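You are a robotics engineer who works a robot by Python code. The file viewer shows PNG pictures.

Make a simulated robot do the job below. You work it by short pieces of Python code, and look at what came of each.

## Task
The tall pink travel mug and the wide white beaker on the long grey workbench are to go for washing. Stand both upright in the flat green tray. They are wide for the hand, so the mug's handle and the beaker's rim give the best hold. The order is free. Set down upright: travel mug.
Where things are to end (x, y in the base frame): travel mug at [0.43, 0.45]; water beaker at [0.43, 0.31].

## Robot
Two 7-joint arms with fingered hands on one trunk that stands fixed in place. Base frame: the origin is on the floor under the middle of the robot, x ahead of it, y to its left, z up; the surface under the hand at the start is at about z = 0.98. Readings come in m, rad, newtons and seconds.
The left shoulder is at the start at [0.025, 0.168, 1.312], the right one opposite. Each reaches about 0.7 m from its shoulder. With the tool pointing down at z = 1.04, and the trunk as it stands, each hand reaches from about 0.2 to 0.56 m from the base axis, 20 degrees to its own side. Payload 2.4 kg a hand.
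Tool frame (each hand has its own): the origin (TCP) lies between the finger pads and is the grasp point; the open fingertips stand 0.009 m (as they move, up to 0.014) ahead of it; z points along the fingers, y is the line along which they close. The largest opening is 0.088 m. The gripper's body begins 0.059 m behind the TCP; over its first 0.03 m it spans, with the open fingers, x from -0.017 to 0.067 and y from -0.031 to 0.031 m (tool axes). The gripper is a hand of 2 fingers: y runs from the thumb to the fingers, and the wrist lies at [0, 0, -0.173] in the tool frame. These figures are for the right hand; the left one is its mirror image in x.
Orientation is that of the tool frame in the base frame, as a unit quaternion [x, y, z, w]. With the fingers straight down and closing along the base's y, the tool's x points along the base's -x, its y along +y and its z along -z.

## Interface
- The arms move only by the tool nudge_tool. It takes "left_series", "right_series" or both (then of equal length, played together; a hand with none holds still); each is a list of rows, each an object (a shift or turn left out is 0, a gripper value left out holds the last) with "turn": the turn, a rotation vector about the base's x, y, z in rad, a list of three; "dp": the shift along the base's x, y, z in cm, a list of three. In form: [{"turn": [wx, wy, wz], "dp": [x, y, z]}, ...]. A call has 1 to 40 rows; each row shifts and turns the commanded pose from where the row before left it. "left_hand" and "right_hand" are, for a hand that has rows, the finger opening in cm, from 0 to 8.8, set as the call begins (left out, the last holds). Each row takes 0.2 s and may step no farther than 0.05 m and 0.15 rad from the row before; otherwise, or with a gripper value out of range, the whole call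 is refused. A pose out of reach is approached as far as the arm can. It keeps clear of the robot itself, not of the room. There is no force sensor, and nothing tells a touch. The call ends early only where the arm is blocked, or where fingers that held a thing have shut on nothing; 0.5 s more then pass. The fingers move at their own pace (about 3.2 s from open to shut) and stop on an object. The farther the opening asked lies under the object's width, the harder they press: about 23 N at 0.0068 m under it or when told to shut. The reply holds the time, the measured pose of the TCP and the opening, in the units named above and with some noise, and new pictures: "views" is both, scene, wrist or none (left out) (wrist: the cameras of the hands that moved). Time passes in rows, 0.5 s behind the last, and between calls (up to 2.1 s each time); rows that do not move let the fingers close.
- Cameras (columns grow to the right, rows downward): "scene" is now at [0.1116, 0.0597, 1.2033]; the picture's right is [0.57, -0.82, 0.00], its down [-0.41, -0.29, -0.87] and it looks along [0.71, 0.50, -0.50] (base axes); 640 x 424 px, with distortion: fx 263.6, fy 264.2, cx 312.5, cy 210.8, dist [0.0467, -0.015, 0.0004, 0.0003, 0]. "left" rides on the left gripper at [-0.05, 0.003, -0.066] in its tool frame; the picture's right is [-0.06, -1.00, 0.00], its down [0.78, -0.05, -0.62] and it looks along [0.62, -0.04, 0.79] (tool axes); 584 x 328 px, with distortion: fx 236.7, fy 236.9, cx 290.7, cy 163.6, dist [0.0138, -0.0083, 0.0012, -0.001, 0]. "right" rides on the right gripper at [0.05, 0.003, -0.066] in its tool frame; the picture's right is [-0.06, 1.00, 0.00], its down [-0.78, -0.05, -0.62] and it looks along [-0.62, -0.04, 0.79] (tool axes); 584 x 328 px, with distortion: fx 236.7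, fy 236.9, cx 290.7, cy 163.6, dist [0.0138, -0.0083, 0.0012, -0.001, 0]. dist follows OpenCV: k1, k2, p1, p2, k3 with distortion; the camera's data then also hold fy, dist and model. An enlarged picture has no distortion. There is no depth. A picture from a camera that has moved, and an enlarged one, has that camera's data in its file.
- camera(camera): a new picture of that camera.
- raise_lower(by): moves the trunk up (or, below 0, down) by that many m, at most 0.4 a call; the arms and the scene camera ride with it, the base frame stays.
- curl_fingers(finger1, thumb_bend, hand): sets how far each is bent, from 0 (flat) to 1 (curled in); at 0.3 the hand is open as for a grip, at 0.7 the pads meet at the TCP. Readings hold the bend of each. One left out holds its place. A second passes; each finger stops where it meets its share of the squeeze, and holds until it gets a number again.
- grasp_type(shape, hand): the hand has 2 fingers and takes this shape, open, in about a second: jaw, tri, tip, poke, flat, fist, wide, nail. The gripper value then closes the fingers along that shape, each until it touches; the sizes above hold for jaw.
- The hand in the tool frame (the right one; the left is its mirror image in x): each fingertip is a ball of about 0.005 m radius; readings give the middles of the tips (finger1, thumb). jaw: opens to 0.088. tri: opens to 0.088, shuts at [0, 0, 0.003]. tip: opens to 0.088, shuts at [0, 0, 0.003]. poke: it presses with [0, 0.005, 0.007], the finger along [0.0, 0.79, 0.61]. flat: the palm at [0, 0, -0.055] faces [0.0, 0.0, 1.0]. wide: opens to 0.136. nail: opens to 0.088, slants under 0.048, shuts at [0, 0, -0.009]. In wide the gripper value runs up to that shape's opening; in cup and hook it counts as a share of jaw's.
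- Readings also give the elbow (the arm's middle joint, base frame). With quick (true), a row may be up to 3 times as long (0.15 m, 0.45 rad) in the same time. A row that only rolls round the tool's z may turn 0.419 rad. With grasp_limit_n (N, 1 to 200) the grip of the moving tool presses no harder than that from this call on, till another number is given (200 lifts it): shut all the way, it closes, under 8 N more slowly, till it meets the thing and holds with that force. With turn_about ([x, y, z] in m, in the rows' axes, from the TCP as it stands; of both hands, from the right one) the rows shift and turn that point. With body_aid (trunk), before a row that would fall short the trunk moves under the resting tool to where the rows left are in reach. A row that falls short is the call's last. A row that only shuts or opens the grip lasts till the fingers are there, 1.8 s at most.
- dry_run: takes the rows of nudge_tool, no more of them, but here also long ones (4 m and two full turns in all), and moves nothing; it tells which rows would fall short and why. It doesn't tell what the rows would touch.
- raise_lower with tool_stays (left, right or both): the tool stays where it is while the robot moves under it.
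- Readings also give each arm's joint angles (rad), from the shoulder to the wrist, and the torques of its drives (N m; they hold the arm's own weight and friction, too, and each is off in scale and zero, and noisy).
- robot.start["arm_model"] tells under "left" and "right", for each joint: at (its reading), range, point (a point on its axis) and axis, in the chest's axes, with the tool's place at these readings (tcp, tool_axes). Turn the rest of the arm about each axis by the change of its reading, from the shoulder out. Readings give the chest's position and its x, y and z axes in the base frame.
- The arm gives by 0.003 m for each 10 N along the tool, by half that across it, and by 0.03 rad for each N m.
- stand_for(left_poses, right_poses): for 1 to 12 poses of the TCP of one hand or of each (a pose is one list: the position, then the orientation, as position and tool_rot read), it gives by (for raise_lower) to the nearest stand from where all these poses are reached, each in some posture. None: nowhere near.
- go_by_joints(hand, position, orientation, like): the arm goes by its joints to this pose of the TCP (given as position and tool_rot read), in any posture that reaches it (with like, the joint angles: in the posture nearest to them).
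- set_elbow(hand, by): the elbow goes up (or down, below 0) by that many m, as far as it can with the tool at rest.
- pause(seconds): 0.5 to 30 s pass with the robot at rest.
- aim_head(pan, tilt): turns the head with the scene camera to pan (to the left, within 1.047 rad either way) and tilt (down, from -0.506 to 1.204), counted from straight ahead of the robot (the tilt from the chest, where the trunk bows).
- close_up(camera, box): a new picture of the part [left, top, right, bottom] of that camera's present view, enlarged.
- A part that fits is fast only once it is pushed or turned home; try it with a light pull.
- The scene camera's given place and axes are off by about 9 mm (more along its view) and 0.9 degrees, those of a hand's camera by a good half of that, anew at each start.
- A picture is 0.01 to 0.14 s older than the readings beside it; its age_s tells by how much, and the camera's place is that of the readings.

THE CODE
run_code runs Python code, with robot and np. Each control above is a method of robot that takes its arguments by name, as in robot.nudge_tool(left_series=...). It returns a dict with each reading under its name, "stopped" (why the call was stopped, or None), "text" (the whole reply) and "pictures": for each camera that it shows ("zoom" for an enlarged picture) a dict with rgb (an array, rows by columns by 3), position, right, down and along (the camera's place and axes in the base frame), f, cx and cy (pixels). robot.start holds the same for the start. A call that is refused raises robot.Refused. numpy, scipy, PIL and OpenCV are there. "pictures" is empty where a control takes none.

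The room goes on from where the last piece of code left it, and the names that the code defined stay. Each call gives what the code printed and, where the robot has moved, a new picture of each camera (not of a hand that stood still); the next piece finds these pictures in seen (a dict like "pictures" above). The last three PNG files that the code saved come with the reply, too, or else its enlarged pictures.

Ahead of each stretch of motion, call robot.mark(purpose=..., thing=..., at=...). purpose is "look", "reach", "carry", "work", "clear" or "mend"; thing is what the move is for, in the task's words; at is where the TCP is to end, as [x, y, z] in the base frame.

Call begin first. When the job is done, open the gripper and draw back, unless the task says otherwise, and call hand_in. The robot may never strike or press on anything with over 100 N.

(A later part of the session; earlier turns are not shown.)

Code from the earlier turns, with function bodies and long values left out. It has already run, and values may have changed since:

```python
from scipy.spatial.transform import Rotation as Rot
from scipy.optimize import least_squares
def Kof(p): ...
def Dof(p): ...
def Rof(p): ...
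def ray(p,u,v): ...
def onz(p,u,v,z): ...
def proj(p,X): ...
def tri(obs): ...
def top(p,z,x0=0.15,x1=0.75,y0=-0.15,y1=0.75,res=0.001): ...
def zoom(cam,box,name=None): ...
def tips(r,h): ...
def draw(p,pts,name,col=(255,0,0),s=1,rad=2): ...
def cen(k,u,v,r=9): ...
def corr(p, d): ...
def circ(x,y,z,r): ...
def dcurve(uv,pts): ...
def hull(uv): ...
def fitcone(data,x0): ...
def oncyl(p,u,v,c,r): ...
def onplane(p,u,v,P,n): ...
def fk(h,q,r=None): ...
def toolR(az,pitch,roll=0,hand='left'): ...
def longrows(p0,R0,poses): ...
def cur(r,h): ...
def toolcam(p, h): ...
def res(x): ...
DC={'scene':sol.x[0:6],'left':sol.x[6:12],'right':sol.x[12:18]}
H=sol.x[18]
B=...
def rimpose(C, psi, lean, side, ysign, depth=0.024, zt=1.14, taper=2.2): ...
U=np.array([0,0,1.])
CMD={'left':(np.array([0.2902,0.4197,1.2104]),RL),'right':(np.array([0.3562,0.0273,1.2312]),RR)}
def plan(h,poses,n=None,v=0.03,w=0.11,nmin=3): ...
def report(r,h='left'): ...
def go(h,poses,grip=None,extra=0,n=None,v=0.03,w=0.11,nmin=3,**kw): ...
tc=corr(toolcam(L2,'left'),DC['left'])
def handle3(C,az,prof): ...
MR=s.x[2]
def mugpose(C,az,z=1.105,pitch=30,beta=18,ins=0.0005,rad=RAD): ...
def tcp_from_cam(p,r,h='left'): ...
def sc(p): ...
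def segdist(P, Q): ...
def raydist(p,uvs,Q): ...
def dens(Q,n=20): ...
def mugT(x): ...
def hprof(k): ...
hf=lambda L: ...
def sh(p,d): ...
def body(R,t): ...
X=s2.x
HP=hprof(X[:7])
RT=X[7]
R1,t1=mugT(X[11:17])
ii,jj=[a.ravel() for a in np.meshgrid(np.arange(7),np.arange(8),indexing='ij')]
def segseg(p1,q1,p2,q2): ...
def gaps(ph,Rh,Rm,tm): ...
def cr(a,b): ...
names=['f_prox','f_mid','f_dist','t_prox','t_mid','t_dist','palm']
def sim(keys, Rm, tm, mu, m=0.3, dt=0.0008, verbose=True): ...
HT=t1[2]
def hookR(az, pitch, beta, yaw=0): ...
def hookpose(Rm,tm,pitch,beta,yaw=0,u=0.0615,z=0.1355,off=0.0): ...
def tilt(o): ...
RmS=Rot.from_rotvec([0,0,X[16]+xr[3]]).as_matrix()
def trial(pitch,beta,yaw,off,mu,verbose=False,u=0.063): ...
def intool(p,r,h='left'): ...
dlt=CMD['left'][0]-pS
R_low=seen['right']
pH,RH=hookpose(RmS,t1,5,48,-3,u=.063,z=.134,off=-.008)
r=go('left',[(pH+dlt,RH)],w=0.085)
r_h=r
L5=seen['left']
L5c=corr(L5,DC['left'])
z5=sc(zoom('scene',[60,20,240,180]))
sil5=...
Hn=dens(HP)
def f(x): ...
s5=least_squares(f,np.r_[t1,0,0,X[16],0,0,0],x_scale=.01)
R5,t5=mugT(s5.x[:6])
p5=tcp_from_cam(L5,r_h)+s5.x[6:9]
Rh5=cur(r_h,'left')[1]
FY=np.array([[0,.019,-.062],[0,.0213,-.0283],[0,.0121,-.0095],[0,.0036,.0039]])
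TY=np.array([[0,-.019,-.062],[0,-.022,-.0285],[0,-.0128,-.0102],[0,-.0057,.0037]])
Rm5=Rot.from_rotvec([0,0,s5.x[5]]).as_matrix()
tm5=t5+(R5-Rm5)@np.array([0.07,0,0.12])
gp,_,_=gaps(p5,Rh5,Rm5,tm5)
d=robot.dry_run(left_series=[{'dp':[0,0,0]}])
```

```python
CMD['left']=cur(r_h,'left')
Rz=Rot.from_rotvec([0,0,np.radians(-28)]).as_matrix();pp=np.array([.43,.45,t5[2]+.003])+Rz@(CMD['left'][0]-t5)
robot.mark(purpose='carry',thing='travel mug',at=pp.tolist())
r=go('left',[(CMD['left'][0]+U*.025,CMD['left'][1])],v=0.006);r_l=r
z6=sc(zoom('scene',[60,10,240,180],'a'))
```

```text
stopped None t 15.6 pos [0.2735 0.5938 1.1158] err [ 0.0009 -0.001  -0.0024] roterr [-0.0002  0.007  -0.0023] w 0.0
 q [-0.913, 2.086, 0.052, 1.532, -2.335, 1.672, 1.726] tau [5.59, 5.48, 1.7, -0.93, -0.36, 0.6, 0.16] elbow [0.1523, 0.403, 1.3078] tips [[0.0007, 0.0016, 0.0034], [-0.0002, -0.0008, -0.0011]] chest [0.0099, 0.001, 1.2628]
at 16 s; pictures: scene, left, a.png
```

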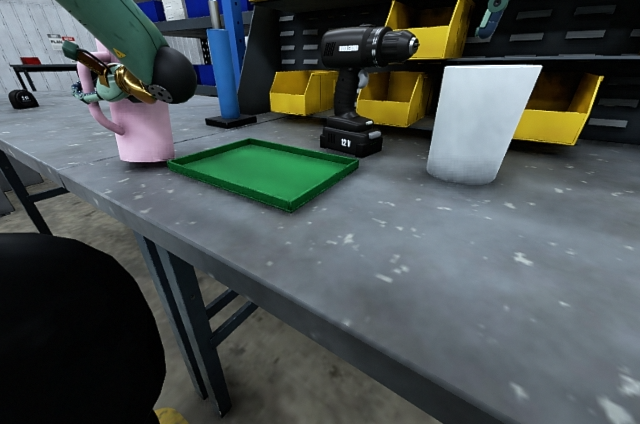

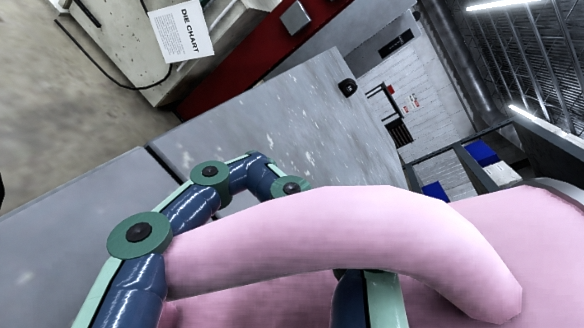

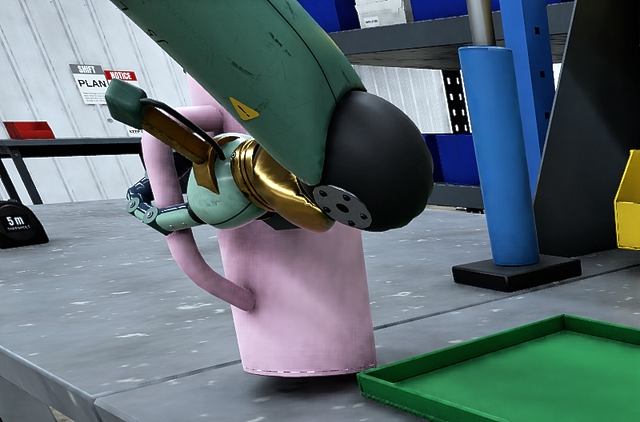

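```python
print(r['left_bend'],r['left_fingertips'])
L6=seen['left'];L6c=corr(L6,DC['left'])
for uv,xo in(((210,171),-.008),((139,232),-.009),((291,187),-.008)):
    print(uv,onplane(tc,*uv,np.array([xo,0,0]),np.array([1.,0,0])))
def fitmug(Lc,sil,lside,z,hcen,bsil,x0,rim=None):
    def f(x):
        R,t=mugT(x[:6]);A=Hn@R.T+t;c=sh(Lc,x[6:9])
        r=list((raydist(c,sil,A)-RT)/.0007)
        if lside: r+=list((raydist(c,lside,dens(np.array([[0,0,0],[0,0,.19]]),100)@R.T+t)-MR)/.0007)
        if hcen: r+=list(dcurve(proj(z,A),hcen)/2)
        r+=list(dcurve(hull(proj(z,body(R,t))),bsil))
        r+=list((x[6:9]-[0,0,.001])/.0015)
        return np.array(r)
    s=least_squares(f,np.r_[x0[:6],0,0,0],x_scale=.01);R,t=mugT(s.x[:6])
    print('base',t,'rx,ry,az',np.degrees(s.x[3:6]),'axis',R[:,2],'lowest',body(R,t)[:,2].min(),'cam',s.x[6:9],'\n',s.fun.round(1))
    return s.x
sil6=[(180,234),(220,217),(260,202),(300,192),(340,186),(390,186),(440,200),(480,240),(175,298),(220,289),(280,277),(335,268),(380,269),(420,286),(455,311)]
x5=fitmug(L5c,sil5,[(470,187),(520,170),(560,157)],z5,[(205,130),(166,188),(180,225),(203,275),(228,298),(265,310)],[(240,265),(258,322),(277,378),(181,95),(300,385),(340,384),(383,270),(393,312),(404,355)],s5.x)
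x6=fitmug(L6c,sil6,[(450,202),(490,192),(520,185)],z6,[(200,120),(160,165),(180,240),(197,270),(220,289),(243,299)],[(219,235),(231,310),(243,370),(186,78),(280,376),(330,376),(362,235),(369,300),(375,360)],s5.x)
R6,t6=mugT(x6[:6]);p6=tcp_from_cam(L6,r_l)+x6[6:9];Rh6=cur(r_l,'left')[1]
print(p6,((HP@R6.T+t6)-p6)@Rh6)
draw(z6,np.vstack([Hn@R6.T+t6,body(R6,t6)]),'b',rad=1)
zoom('scene',[105,135,195,185],'c');
```

```text
[0.72, 0.73] [[0.0007, 0.0016, 0.0034], [-0.0002, -0.0008, -0.0011]]
(210, 171) [-0.008   0.0129 -0.0087]
(139, 232) [-0.009   0.0213 -0.0283]
(291, 187) [-0.008  -0.0083 -0.0134]
base [0.3581 0.5974 0.9809] rx,ry,az [  2.2941  -0.3593 196.1383] axis [-0.0063 -0.04    0.9992] lowest 0.9791237486382073 cam [ 0.0005 -0.0007 -0.0009] 
 [-1.5  0.6  0.4  0.7 -0.2  1.1  2.3 -1.6 -2.  -0.2  1.4  1.1  0.7 -0.5  1.7  0.4  0.8  0.7 -0.1  1.8  1.6 -0.6 -2.4  0.4  1.9  0.7 -0.7  0.5 -0.7
 -0.6  0.7  0.6 -0.2  0.3 -0.5 -1.3]
base [0.3322 0.5842 0.9905] rx,ry,az [ -3.0973   9.9889 197.024 ] axis [0.1734 0.0538 0.9834] lowest 0.9825640856934608 cam [0.0009 0.0009 0.0007] 
 [-1.4  0.1  0.8 -0.1  0.4 -0.2  2.2 -0.9 -0.3  0.3 -0.2 -0.7 -0.4 -0.2  2.1 -0.1  0.2  0.2 -1.1  1.8 -0.3 -2.7  0.5  1.2  1.9 -0.5 -0.1 -0.8  1.
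  0.  -0.9  0.2  1.7  0.6  0.6 -0.2]
[0.2737 0.5948 1.1159] [[ 0.0079 -0.0597 -0.0311]
 [-0.0038 -0.0449 -0.0309]
 [-0.0159 -0.0249 -0.0303]
 [-0.013  -0.0123 -0.0292]
 [ 0.0173  0.0343 -0.0238]
 [ 0.0276  0.042  -0.0225]
 [ 0.0508  0.0391 -0.0212]
 [ 0.0691  0.0343 -0.0203]]
at 16 s; pictures: b.png, c.png
```

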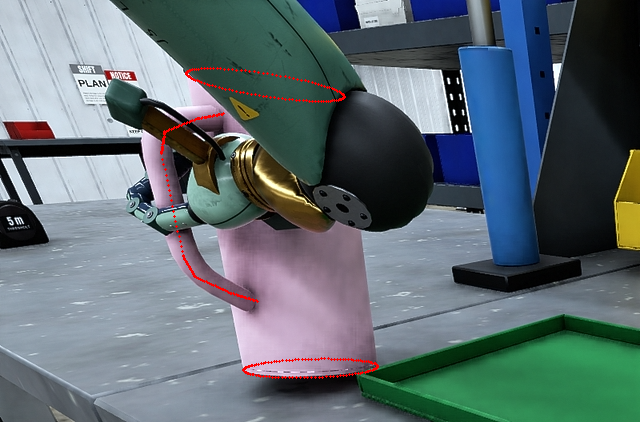

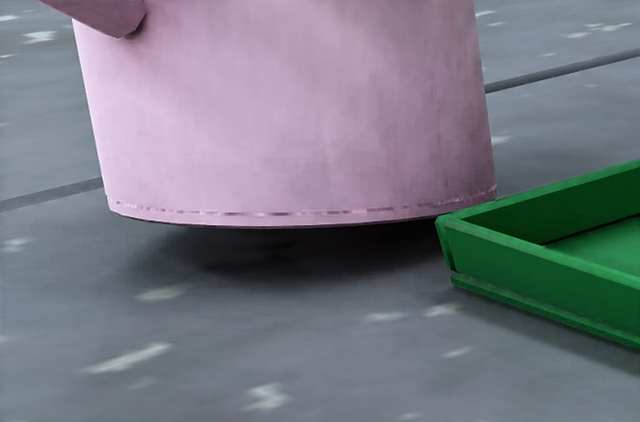

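```python
def upright(R):
    a=np.cross(R[:,2],U);return Rot.from_rotvec(a/np.linalg.norm(a)*np.arcsin(np.linalg.norm(a))).as_matrix()
Q=upright(R6);piv=CMD['left'][0]+CMD['left'][1]@TY[1]
pn=piv+Q@(CMD['left'][0]-piv)+[-.004,0,.028];Rn=Q@CMD['left'][1]
tn=pn+Q@(t6-p6);print('base will be',tn)
for dyaw in(-20,-30,-40):
    Rz=Rot.from_rotvec([0,0,np.radians(dyaw)]).as_matrix();pp=np.array([.43,.45,.983])+Rz@(pn-tn);Rp=Rz@Rn
    d=robot.dry_run(left_series=longrows(*CMD['left'],[(pn,Rn),(pp+U*.045,Rp),(pp,Rp),(pp-Rp[:,2]*.07-U*.008,Rp)]));print(dyaw,pp,d['text'].split('\nleft fing')[0])
r=go('left',[(pn,Rn)],v=0.007,w=.04);r_7=r
z7=sc(zoom('scene',[60,5,240,175],'a'))
```

```text
base will be [0.3515 0.5917 1.03  ]
-20 [0.3568 0.4811 1.0968] every row is in reach
-30 [0.3633 0.4933 1.0968] every row is in reach
-40 [0.3718 0.5043 1.0968] every row is in reach
stopped None t 18.1 pos [0.2719 0.5972 1.1429] err [-0.0002  0.0013 -0.0009] roterr [-0.0023 -0.0002 -0.0029] w 0.0
 q [-0.726, 2.037, -0.014, 1.599, -2.407, 1.71, 1.826] tau [5.88, 6.26, 2.0, -0.58, -0.48, 0.57, 0.16] elbow [0.1332, 0.4094, 1.3219] tips [[0.0007, 0.0016, 0.0034], [-0.0002, -0.0008, -0.0011]] chest [0.0098, 0.0011, 1.2628]
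at 18 s; pictures: scene, left, a.png
```

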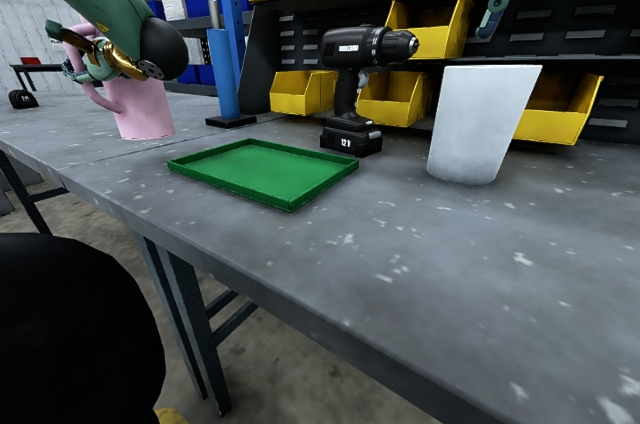

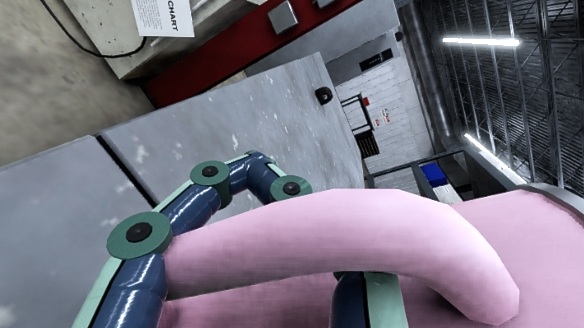

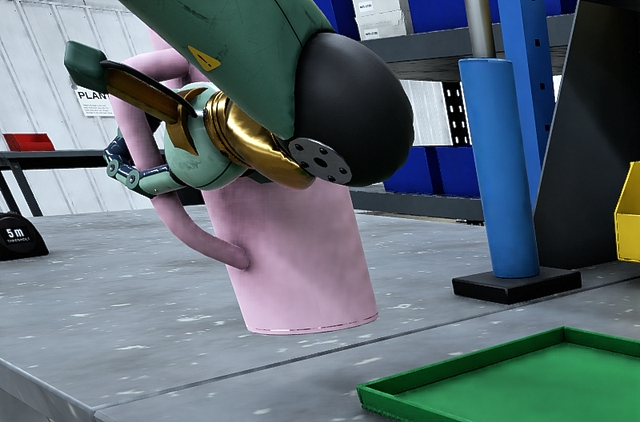

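```python
sil7=[(180,234),(220,219),(260,205),(300,195),(340,189),(390,189),(440,203),(480,243),(175,298),(220,290),(280,279),(335,271),(380,272),(420,289),(455,314)]
x7=fitmug(corr(seen['left'],DC['left']),sil7,[(450,205),(490,196),(520,190)],z7,[(170,64),(126,105),(145,150),(168,208),(190,235),(215,248),(240,258)],[(205,200),(226,262),(248,329),(150,30),(280,335),(330,333),(349,192),(364,255),(378,313)],np.r_[tn,0,0,x6[5]])
R7,t7=mugT(x7[:6])
Rz=Rot.from_rotvec([0,0,np.radians(-27)]).as_matrix()
pp=np.array([.43,.45,.983])+Rz@(CMD['left'][0]-t7);Rp=Rz@CMD['left'][1]
assert body(R7,t7)[:,2].min()>1.02
robot.mark(purpose='carry',thing='travel mug',at=pp.tolist())
zc=CMD['left'][0][2];p0=CMD['left'][0]
mid=p0+(pp-p0)*.85;mid[2]=zc
r=go('left',[(mid,Rot.from_rotvec([0,0,np.radians(-24)]).as_matrix()@CMD['left'][1]),(pp+U*.018,Rp)],v=0.015,w=.06);r_8=r
z8=sc(zoom('scene',[140,10,330,190],'a'))
```

```text
base [0.3479 0.5872 1.0285] rx,ry,az [ -2.575    2.4486 196.4736] axis [0.0427 0.0449 0.9981] lowest 1.025776190493693 cam [0.0021 0.0012 0.0008] 
 [-1.2 -0.1  0.7  0.3  0.4 -0.   2.  -0.1  0.2  0.1 -0.1 -0.1  0.1  0.6  1.9  0.4  0.5  0.2 -1.4  2.2  0.5 -0.8 -1.7 -0.1  1.3  0.4  1.1  1.2  1.
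  1.  -0.8  1.1  1.2  1.   1.4  0.8 -0.1]
stopped None t 21.0 pos [0.3658 0.492  1.1154] err [-0.0006 -0.0002 -0.0009] roterr [-0.0028 -0.0065  0.0029] w 0.0
 q [-0.955, 2.288, 0.136, 1.817, -2.513, 1.665, 2.03] tau [7.83, 3.93, 1.65, -0.43, -0.31, 0.62, 0.14] elbow [0.1938, 0.3694, 1.3292] tips [[-0.0003, 0.003, 0.0031], [-0.0002, -0.0008, -0.0011]] chest [0.0103, 0.0023, 1.2617]
at 21 s; pictures: scene, left, a.png
```

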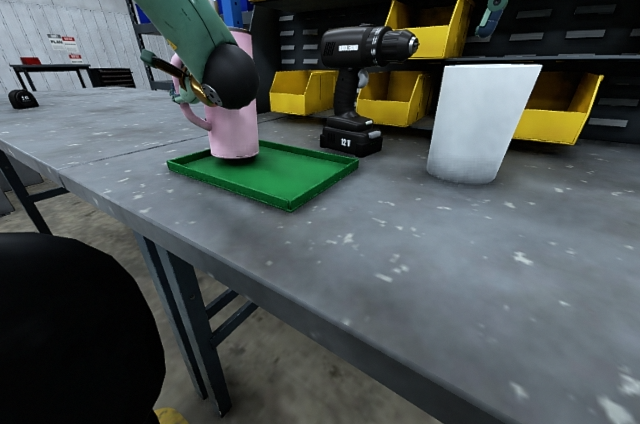

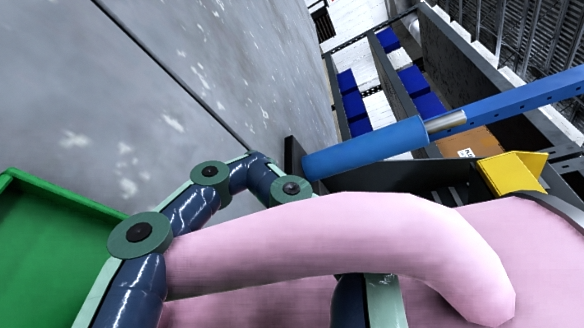

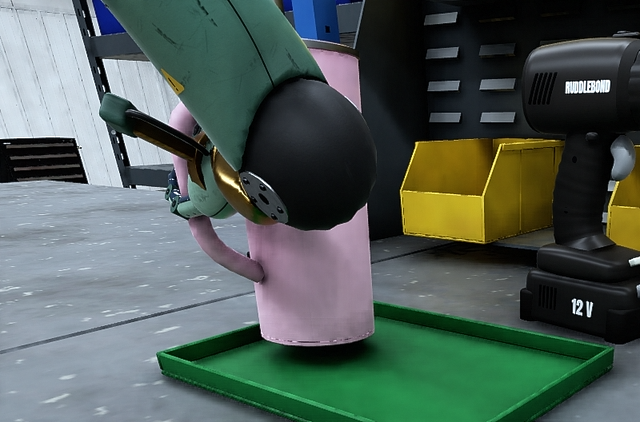

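```python
sil8=[(180,235),(220,221),(260,208),(300,199),(345,192),(390,192),(440,205),(480,248),(175,298),(220,291),(280,281),(335,273),(380,274),(420,292),(450,313)]
tg=np.array([.43,.45,1.001]);L8c=corr(seen['left'],DC['left'])
x8=fitmug(L8c,sil8,[(455,207),(490,200),(515,196)],z8,[(180,125),(201,230),(213,248),(232,261),(255,271)],[(247,232),(255,290),(262,337),(290,346),(320,347),(355,341),(374,330),(371,270),(367,212),(361,100),(359,65)],np.r_[tg,0,0,x7[5]-np.radians(27)])
R8,t8=mugT(x8[:6])
print('tray corner rim: hand cam',onz(L8c,10,168,1.0),'scene',onz(z8,157,353,1.0),onz(z8,612,345,1.0),tri([(L8c,10,168),(z8,157,353)]))
draw(z8,np.vstack([Hn@R8.T+t8,body(R8,t8),circ(.43,.45,.984,MR)[::6]]),'b',rad=1)
```

```text
base [0.4266 0.4504 1.001 ] rx,ry,az [ -0.1721   3.7303 169.9631] axis [0.0651 0.003  0.9979] lowest 0.9981451597269667 cam [-0.0004  0.0005  0.0022] 
 [-1.7 -0.5  0.4 -0.1  0.3  0.1  1.6 -0.7  0.1 -0.1 -0.4 -0.7 -0.7  0.3  1.6  0.3  0.4 -0.1  2.8 -0.6 -2.1  0.2  1.4  0.7  0.4  0.1 -0.3 -0.6  0.9
  0.9  0.2  0.6 -0.4 -0.5 -0.2  0.3  0.8]
tray corner rim: hand cam [0.3307 0.5152 1.    ] scene [0.3281 0.5133 1.    ] [0.527  0.2432 1.    ] (array([0.3302, 0.5161, 0.9989]), [np.float64(0.0007172520647925434), np.float64(0.0007172520647925435)])
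at 21 s; pictures: b.png
```

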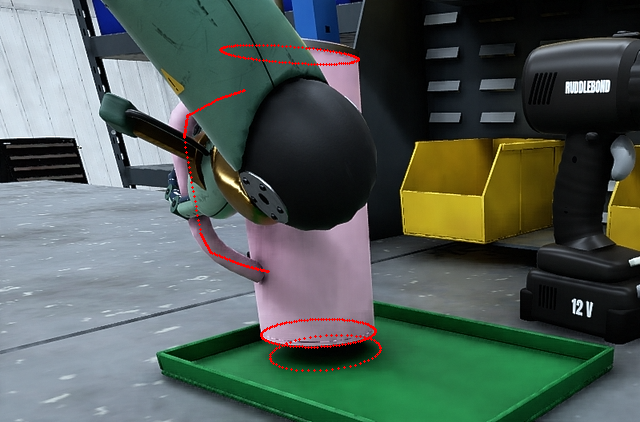

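```python
pc,Rc=CMD['left'];ring=np.array([0,0,-.029])
p8=tcp_from_cam(seen['left'],r_8)+x8[6:9]
print('ring centre in mug frame',R8.T@(p8+Rc@ring-t8),'p8-cmd',p8-pc,'tool az',np.degrees(np.arctan2(Rc[1,2],Rc[0,2])),'pitch',np.degrees(np.arcsin(-Rc[2,2])),'beta',np.degrees(np.arcsin(-Rc[2,1])))
ZF=0.9835
pa=pc+[.003,0,ZF-.998]
Rmf=Rot.from_rotvec([0,0,x8[5]]).as_matrix();tf=np.array([t8[0]+.003,t8[1],ZF])
Rb=toolR(np.degrees(np.arctan2(Rc[1,2],Rc[0,2])),6,-45)
pb=tf+Rmf@np.array([.081,(R8.T@(p8+Rc@ring-t8))[1],.107])-Rb@ring-(p8-pc)
print(pa,pb)
robot.mark(purpose='carry',thing='travel mug',at=pb.tolist())
r=go('left',[(pa,Rc),(pb,Rb)],v=0.005,w=.05);r_9=r
z9=sc(zoom('scene',[140,10,330,190],'a'))
```

```text
ring centre in mug frame [0.0755 0.001  0.1151] p8-cmd [-0.0011 -0.001   0.0015] tool az 79.10179214350123 pitch 5.66322022108559 beta 56.9118769324366
[0.3694 0.4922 1.1018] [0.3563 0.4928 1.086 ]
stopped None t 23.5 pos [0.3558 0.4929 1.0844] err [-0.0005  0.0001 -0.0016] roterr [-0.0003 -0.0083 -0.0012] w 0.0004
 q [-1.054, 2.327, 0.105, 1.798, -2.501, 1.637, 1.934] tau [5.9, 2.19, 0.83, 0.1, 0.08, 0.39, -0.03] elbow [0.2076, 0.3617, 1.3155] tips [[0.0003, 0.0016, 0.0036], [0.0003, -0.0038, -0.0004]] chest [0.0102, 0.002, 1.2617]
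at 24 s; pictures: scene, left, a.png
```

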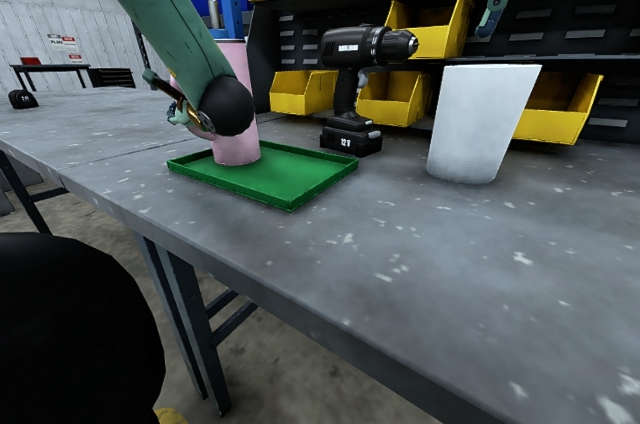

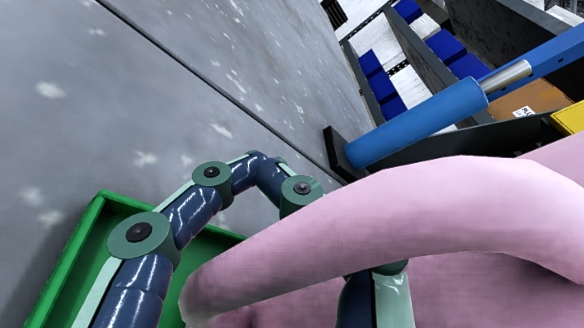

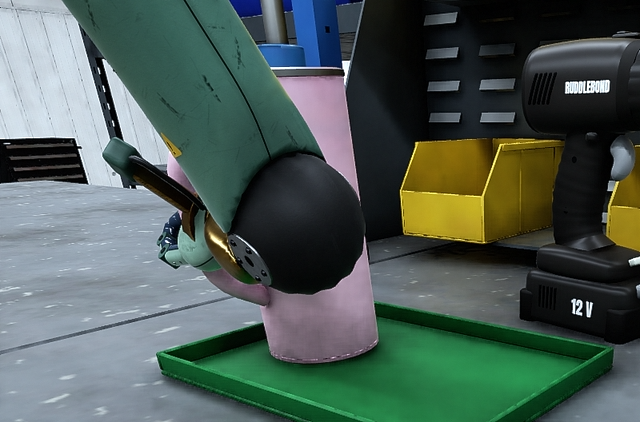

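```python
L9c=corr(seen['left'],DC['left'])
sil9=[(200,266),(250,236),(300,210),(350,182),(400,166),(460,156),(520,159),(230,312),(280,295),(340,277),(400,259),(460,250),(520,256)]
x9=fitmug(L9c,sil9,[(525,154),(580,131)],z9,[(218,277),(240,289),(260,296)],[(262,312),(269,352),(290,362),(320,363),(355,356),(378,341),(373,290),(364,222),(356,165),(344,82)],np.r_[tf,0,0,x8[5]])
R9,t9=mugT(x9[:6]);p9=tcp_from_cam(seen['left'],r_9)+x9[6:9];Rh9=cur(r_9,'left')[1]
print('ring centre in mug frame',R9.T@(p9+Rh9@ring-t9))
draw(z9,np.vstack([Hn@R9.T+t9,body(np.eye(3),t9)]),'b',rad=1)
zoom('scene',[200,130,275,180],'c');
```

```text
base [0.4311 0.4505 0.9863] rx,ry,az [ -4.028    1.6116 172.3003] axis [0.0281 0.0702 0.9971] lowest 0.9830474066862807 cam [0.0016 0.0026 0.0018] 
 [-1.   0.3  0.3  0.7  0.1 -1.1  0.7 -1.3 -1.2 -0.6 -0.1  0.4  0.2 -0.3 -0.6 -1.   1.3  2.4  1.5 -0.1  1.2 -0.   1.   1.7 -0.2 -0.4 -0.1  0.7  1.1
  1.8  0.5]
ring centre in mug frame [0.0829 0.0001 0.1032]
at 24 s; pictures: b.png, c.png
```

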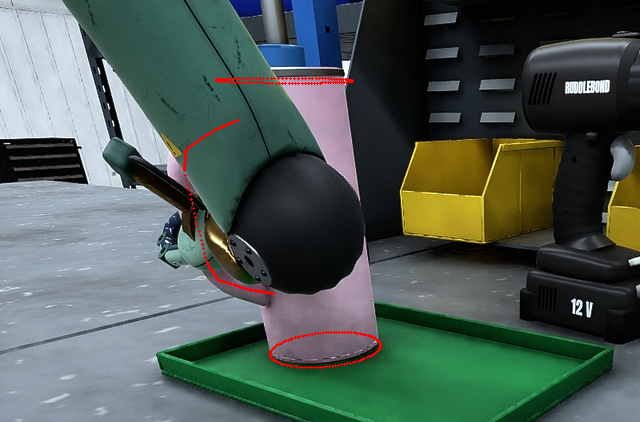

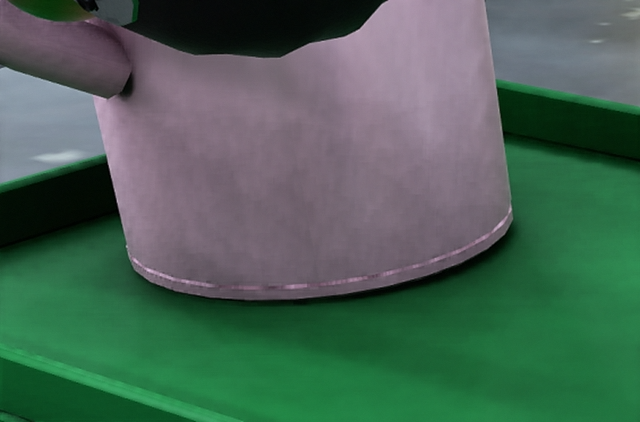

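```python
pc,Rc=CMD['left']
po=pc+[.004,-.0005,.001]
robot.mark(purpose='clear',thing='travel mug',at=(po-Rc[:,2]*.07).tolist())
r=go('left',[(po,Rc)],grip=5.2,extra=5);r_10=r
zoom('scene',[200,130,275,180],'c');z10=sc(zoom('scene',[140,10,330,190],'a'))
```

```text
stopped None t 26.1 pos [0.3596 0.4922 1.0865] err [-0.0007 -0.0001 -0.0005] roterr [-0.0003 -0.0083 -0.0012] w 0.053
 q [-1.058, 2.332, 0.113, 1.785, -2.494, 1.632, 1.925] tau [6.28, 2.34, 1.02, 0.33, -0.03, 0.3, -0.05] elbow [0.2085, 0.3625, 1.3168] tips [[-0.0001, 0.0315, 0.0031], [0.0004, -0.0313, 0.003]] chest [0.0101, 0.002, 1.2617]
at 26 s; pictures: scene, left, c.png, a.png
```

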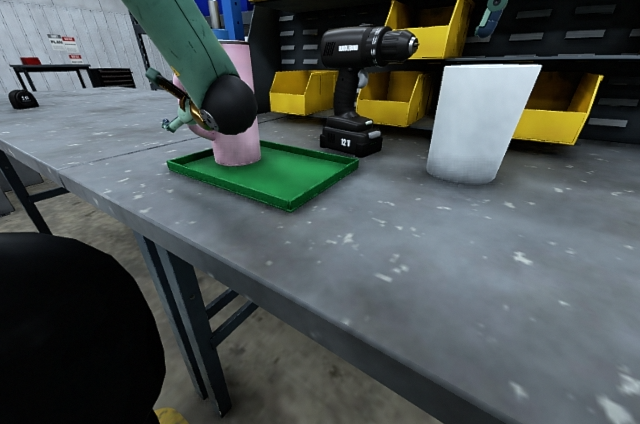

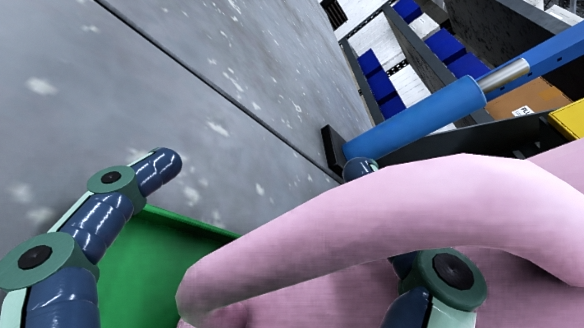

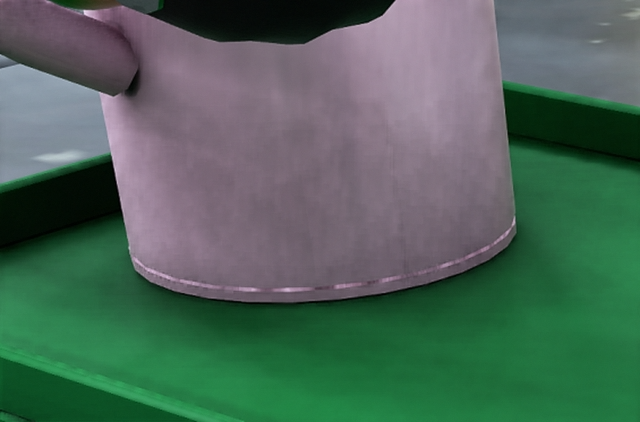

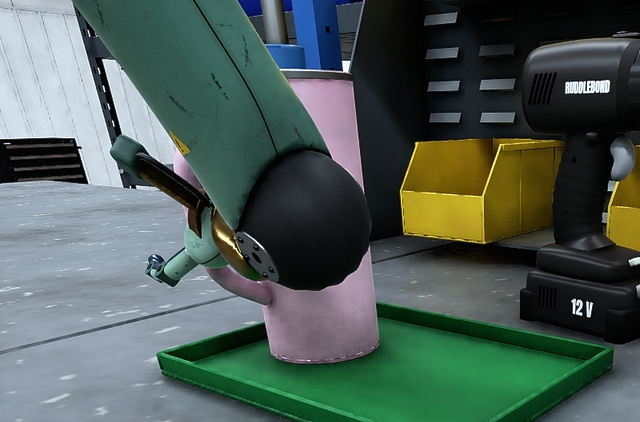

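```python
pc,Rc=CMD['left'];CMD['right']=(np.array([0.3561,0.0273,1.1724]),cur(r_10,'right')[1])
out=[(pc-Rc[:,2]*.03,Rc),(pc-Rc[:,2]*.058,Rc),(np.array([.30,.435,1.125]),toolR(79,20,-38)),(np.array([.255,.48,1.19]),toolR(78,45,-20))]
rows=plan('left',out,v=.018,w=.1);print(len(rows));print(np.cumsum([q['dp'] for q in rows],0)[:8]@Rc)
print(robot.dry_run(left_series=rows)['text'])
def rimpose2(C,psi,alpha,depth=0.040,zt=1.14,rr=0.0563):
    a=np.radians(psi);e=np.array([np.cos(a),np.sin(a),0]);k=np.radians(alpha+2.2)
    z=-U*np.cos(k)-e*np.sin(k);y=-(e*np.cos(k)-U*np.sin(k));R=np.stack([np.cross(y,z),y,z],1)
    pin=np.array([C[0],C[1],zt-depth])+e*(rr-depth*0.038)
    return pin-z*.003,R
for psi in(-156,-148):
    b,Rb=rimpose2(B,psi,19);bp,Rbp=rimpose2([.43,.31],-130,22,zt=1.143)
    print(b,bp,robot.dry_run(right_series=longrows(*CMD['right'],[(b+U*.065,Rb),(b,Rb),(b+U*.04,Rb),(b+[-.11,.04,.045],Rb)]))['text'])
# second look at the beaker from the lowered trunk
Rl=corr(R_low,DC['right']);zz=corr(zoom('scene',[405,50,565,200]),DC['scene'])
pts=np.vstack([circ(B[0],B[1],B[4],B[3]),circ(B[0],B[1],H,B[2])])[::6]
draw(Rl,pts,'a',s=2,rad=1);draw(zz,pts,'b',rad=1)
```

```text
14
[[-0.     -0.     -0.56  ]
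 [ 0.      0.     -1.9199]
 [ 0.0379 -0.0108 -3.7929]
 [ 0.083  -0.0237 -5.6872]
 [-0.8347  0.2448 -6.0223]
 [-2.659   0.7393 -6.4631]
 [-4.6724  1.1582 -6.9259]
 [-6.2656  1.2537 -7.229 ]]
every row is in reach
left fingertips at the last pose, as now bent (base frame): [[0.225, 0.481, 1.18], [0.286, 0.484, 1.195]]
[0.5488 0.0624 1.1028] [0.394  0.2671 1.1057] every row is in reach
right fingertips at the last pose, as now bent (base frame): [[0.481, 0.12, 1.16], [0.396, 0.082, 1.125]]
[0.5524 0.0556 1.1028] [0.394  0.2671 1.1057] every row is in reach
right fingertips at the last pose, as now bent (base frame): [[0.481, 0.119, 1.16], [0.403, 0.07, 1.125]]
at 26 s; pictures: scene, a.png, b.png
```

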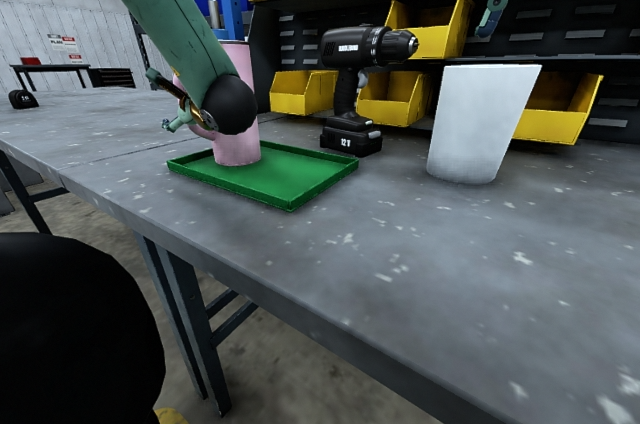

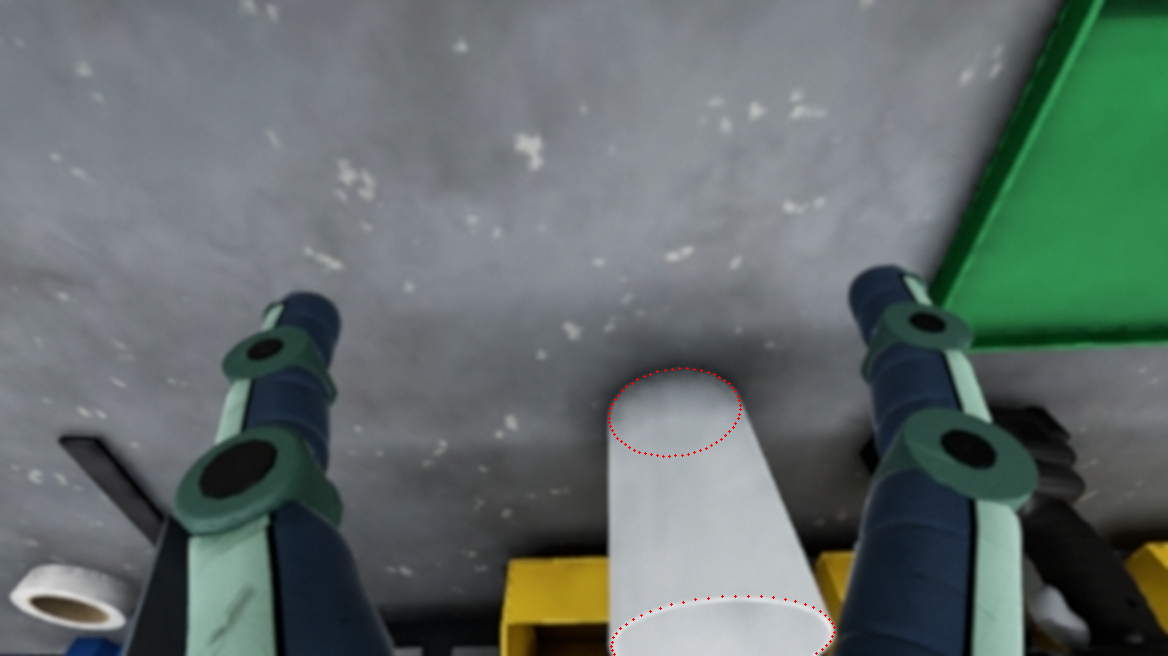

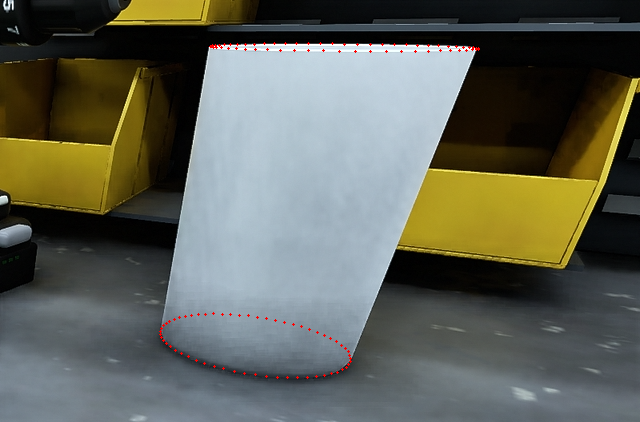

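```python
out=[(pc-Rc[:,2]*.035,Rc),(pc-Rc[:,2]*.065,Rc),(np.array([.30,.428,1.125]),toolR(79,20,-38)),(np.array([.255,.48,1.19]),toolR(78,45,-20))]
robot.mark(purpose='clear',thing='travel mug',at=out[-1][0].tolist())
r=go('left',out,v=.018,w=.1)
if not r['stopped']:
    b,Rb=rimpose2(B,-152,19)
    robot.mark(purpose='reach',thing='water beaker',at=b.tolist())
    r=go('right',[(b+U*.07,Rb)],grip=3.6,v=.025,w=.1);r_11=r
zoom('scene',[140,10,330,190],'a');
```

```text
stopped None t 29.6 pos [0.2557 0.4805 1.1911] err [0.0007 0.0005 0.0011] roterr [ 0.0004 -0.0063 -0.0027] w 0.053
 q [0.276, 2.318, -0.557, 2.217, -1.929, 1.162, 0.761] tau [0.84, 5.62, 2.24, -0.61, 0.0, 0.14, -0.11] elbow [0.0094, 0.3792, 1.4259] tips [[-0.0001, 0.0315, 0.0031], [0.0004, -0.0313, 0.003]] chest [0.0097, 0.0019, 1.2646]
stopped None t 33.3 pos [0.5504 0.0582 1.1705] err [-0.0001 -0.0007 -0.0023] roterr [-0.0052  0.0034  0.0077] w 0.0367
 q [1.658, -0.086, -1.276, 0.674, 1.283, -1.435, 0.244] tau [10.61, 0.67, 2.48, 0.67, -0.05, 0.1, 0.01] elbow [0.2953, -0.1155, 1.2741] tips [[0.0, 0.0221, 0.0029], [-0.0006, -0.0244, 0.0027]] chest [0.0105, 0.0028, 1.262]
at 33 s; pictures: scene, right, left, a.png
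```

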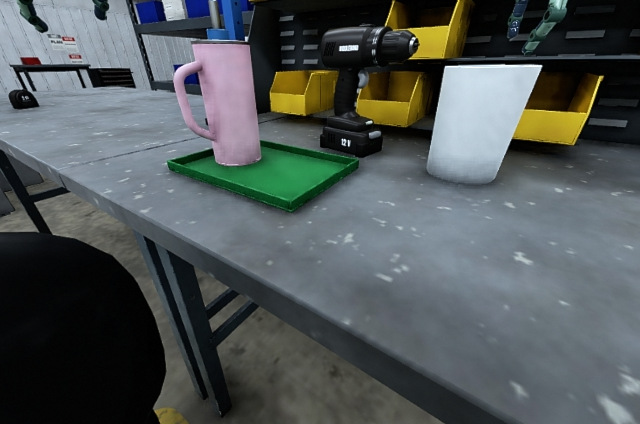

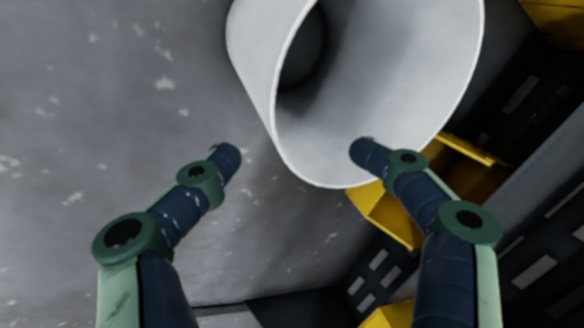

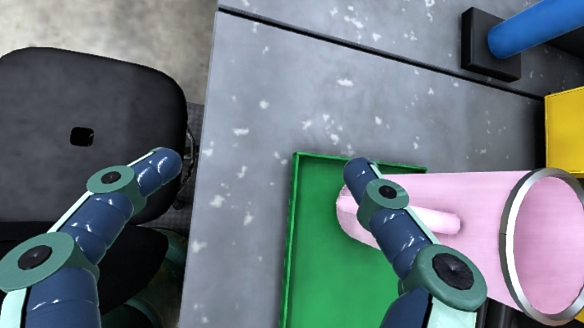

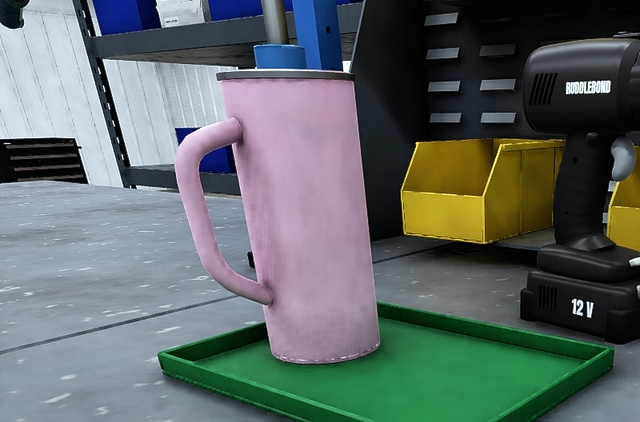

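```python
R11=seen['right'];R11c=corr(R11,DC['right']);Lpark=seen['left']
rim11=[(316,0),(296,26),(281,60),(273,100),(275,135),(286,162),(305,181),(330,188),(360,185),(440,130),(465,88),(480,45),(484,10)]
def f(x): return np.r_[dcurve(proj(R11c,circ(x[0],x[1],x[2],x[3])),rim11),(x[2]-B[4])/.002,(x[3]-B[3]+.0005)/.0005]
sB=least_squares(f,[B[0],B[1],B[4],B[3]],x_scale=.01);print(sB.x,sB.fun,tcp_from_cam(R11,r_11,'right'),CMD['right'][0])
print([oncyl(R11c,*uv,B,0.06) for uv in[(300,88)]])
draw(R11c,np.vstack([pts,circ(B[0],B[1],H+.006,B[2]-.003)[::6]]),'a',s=2,rad=1)
zoom('right',[230,0,390,130],'b')
zz=corr(zoom('scene',[430,0,590,110]),DC['scene']);draw(zz,np.vstack([pts,tips(r_11,'right')]),'c',rad=1)
```

```text
[0.6015 0.0848 1.1391 0.0572] [-1.3425  0.7719  0.472  -0.1548 -0.1411  0.0663  0.7723 -0.29   -0.7206  0.3053 -0.9506 -0.4181  1.0494 -0.359  -0.1385] [0.5493 0.0587 1.1688] [0.5505 0.0589 1.1728]
[array([0.54  , 0.0809, 1.1685])]
at 33 s; pictures: a.png, b.png, c.png
```

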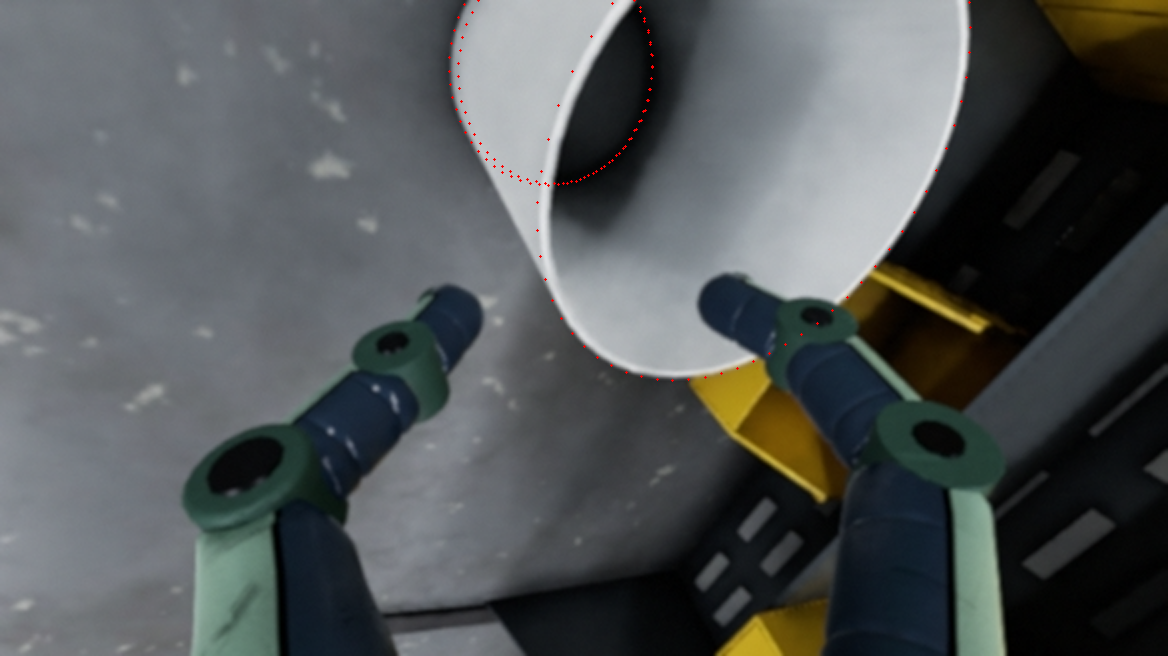

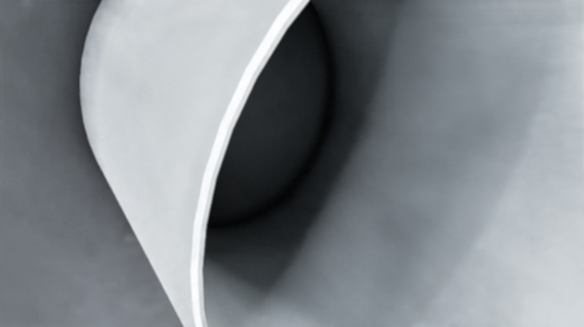

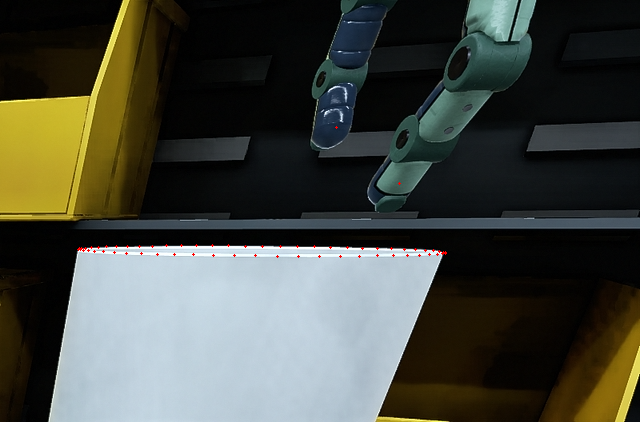

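```python
B2=np.array([0.6013,0.085])
b,Rb=rimpose2(B2,-152,17,rr=0.0572);b=b+U*.002
robot.mark(purpose='reach',thing='water beaker',at=b.tolist())
r=go('right',[(b,Rb)],v=.016)
if not r['stopped']:
    r=robot.nudge_tool(right_series=[{'dp':[0,0,0]}],right_hand=0,grasp_limit_n=16);report(r,'right');print(r['right_bend'])
r_12=r
z12=corr(zoom('scene',[400,20,580,200]),DC['scene']);draw(z12,pts,'a',rad=1)
```

```text
stopped None t 35.1 pos [0.5502 0.0576 1.1006] err [-0.0011 -0.0008 -0.0042] roterr [-0.0032 -0.0056  0.0003] w 0.0367
 q [1.525, -0.091, -1.307, 0.667, 1.222, -1.344, 0.248] tau [10.39, -0.54, 2.5, 0.64, -0.04, 0.09, 0.05] elbow [0.2954, -0.1168, 1.2397] tips [[0.0, 0.0221, 0.0029], [-0.0006, -0.0244, 0.0027]] chest [0.0105, 0.0029, 1.262]
stopped None t 37.0 pos [0.5491 0.0569 1.1011] err [-0.0022 -0.0015 -0.0037] roterr [-0.0032 -0.0056  0.0003] w 0.0023
 q [1.525, -0.087, -1.307, 0.672, 1.22, -1.346, 0.25] tau [10.74, -0.12, 2.67, 0.77, -0.04, 0.13, 0.0] elbow [0.2975, -0.119, 1.2375] tips [[0.0001, 0.0059, 0.0024], [-0.0002, -0.0034, 0.001]] chest [0.0106, 0.0029, 1.262]
[0.7, 0.72]
at 37 s; pictures: scene, right, a.png
```

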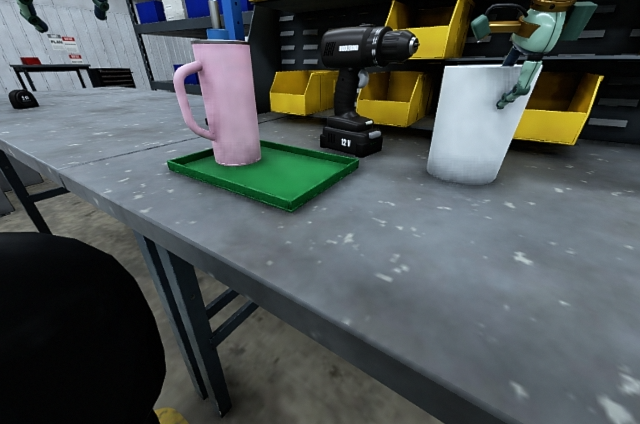

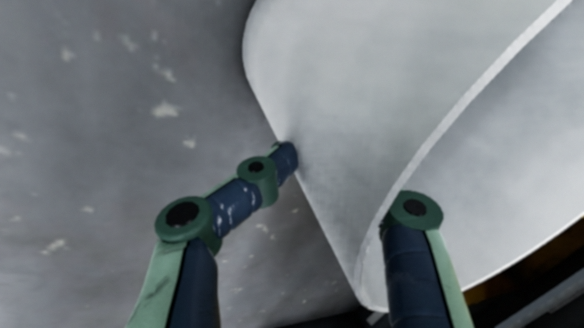

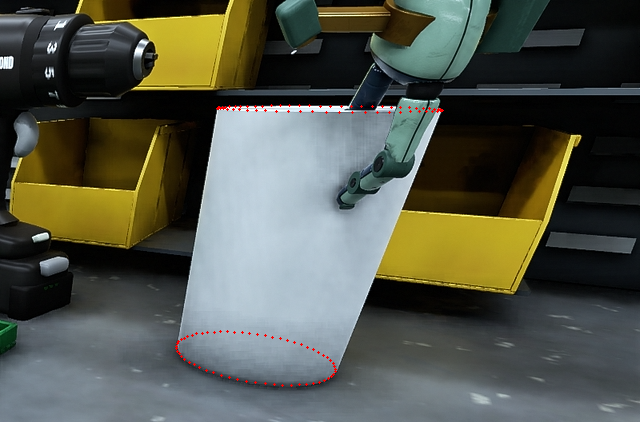

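```python
bp,Rbp=rimpose2([.43,.31],-130,22,zt=1.143)
robot.mark(purpose='carry',thing='water beaker',at=bp.tolist())
b2,Rb2=rimpose2(B2,-152,22,rr=0.0572)
r=go('right',[(b2+[-.004,0,.046],Rb2)],v=.009);r_13=r
z13=corr(zoom('scene',[400,10,580,200],'a'),DC['scene'])
```

```text
stopped None t 38.8 pos [0.5442 0.0556 1.1459] err [-0.0029 -0.0027 -0.0028] roterr [-0.0033  0.0016  0.0015] w 0.0023
 q [1.567, 0.014, -1.272, 0.895, 1.199, -1.384, 0.361] tau [11.69, 0.24, 3.35, 0.72, -0.07, 0.21, 0.0] elbow [0.3007, -0.1459, 1.2506] tips [[0.0001, 0.0059, 0.0024], [-0.0003, -0.0019, 0.002]] chest [0.0106, 0.0028, 1.262]
at 39 s; pictures: scene, right, a.png
```

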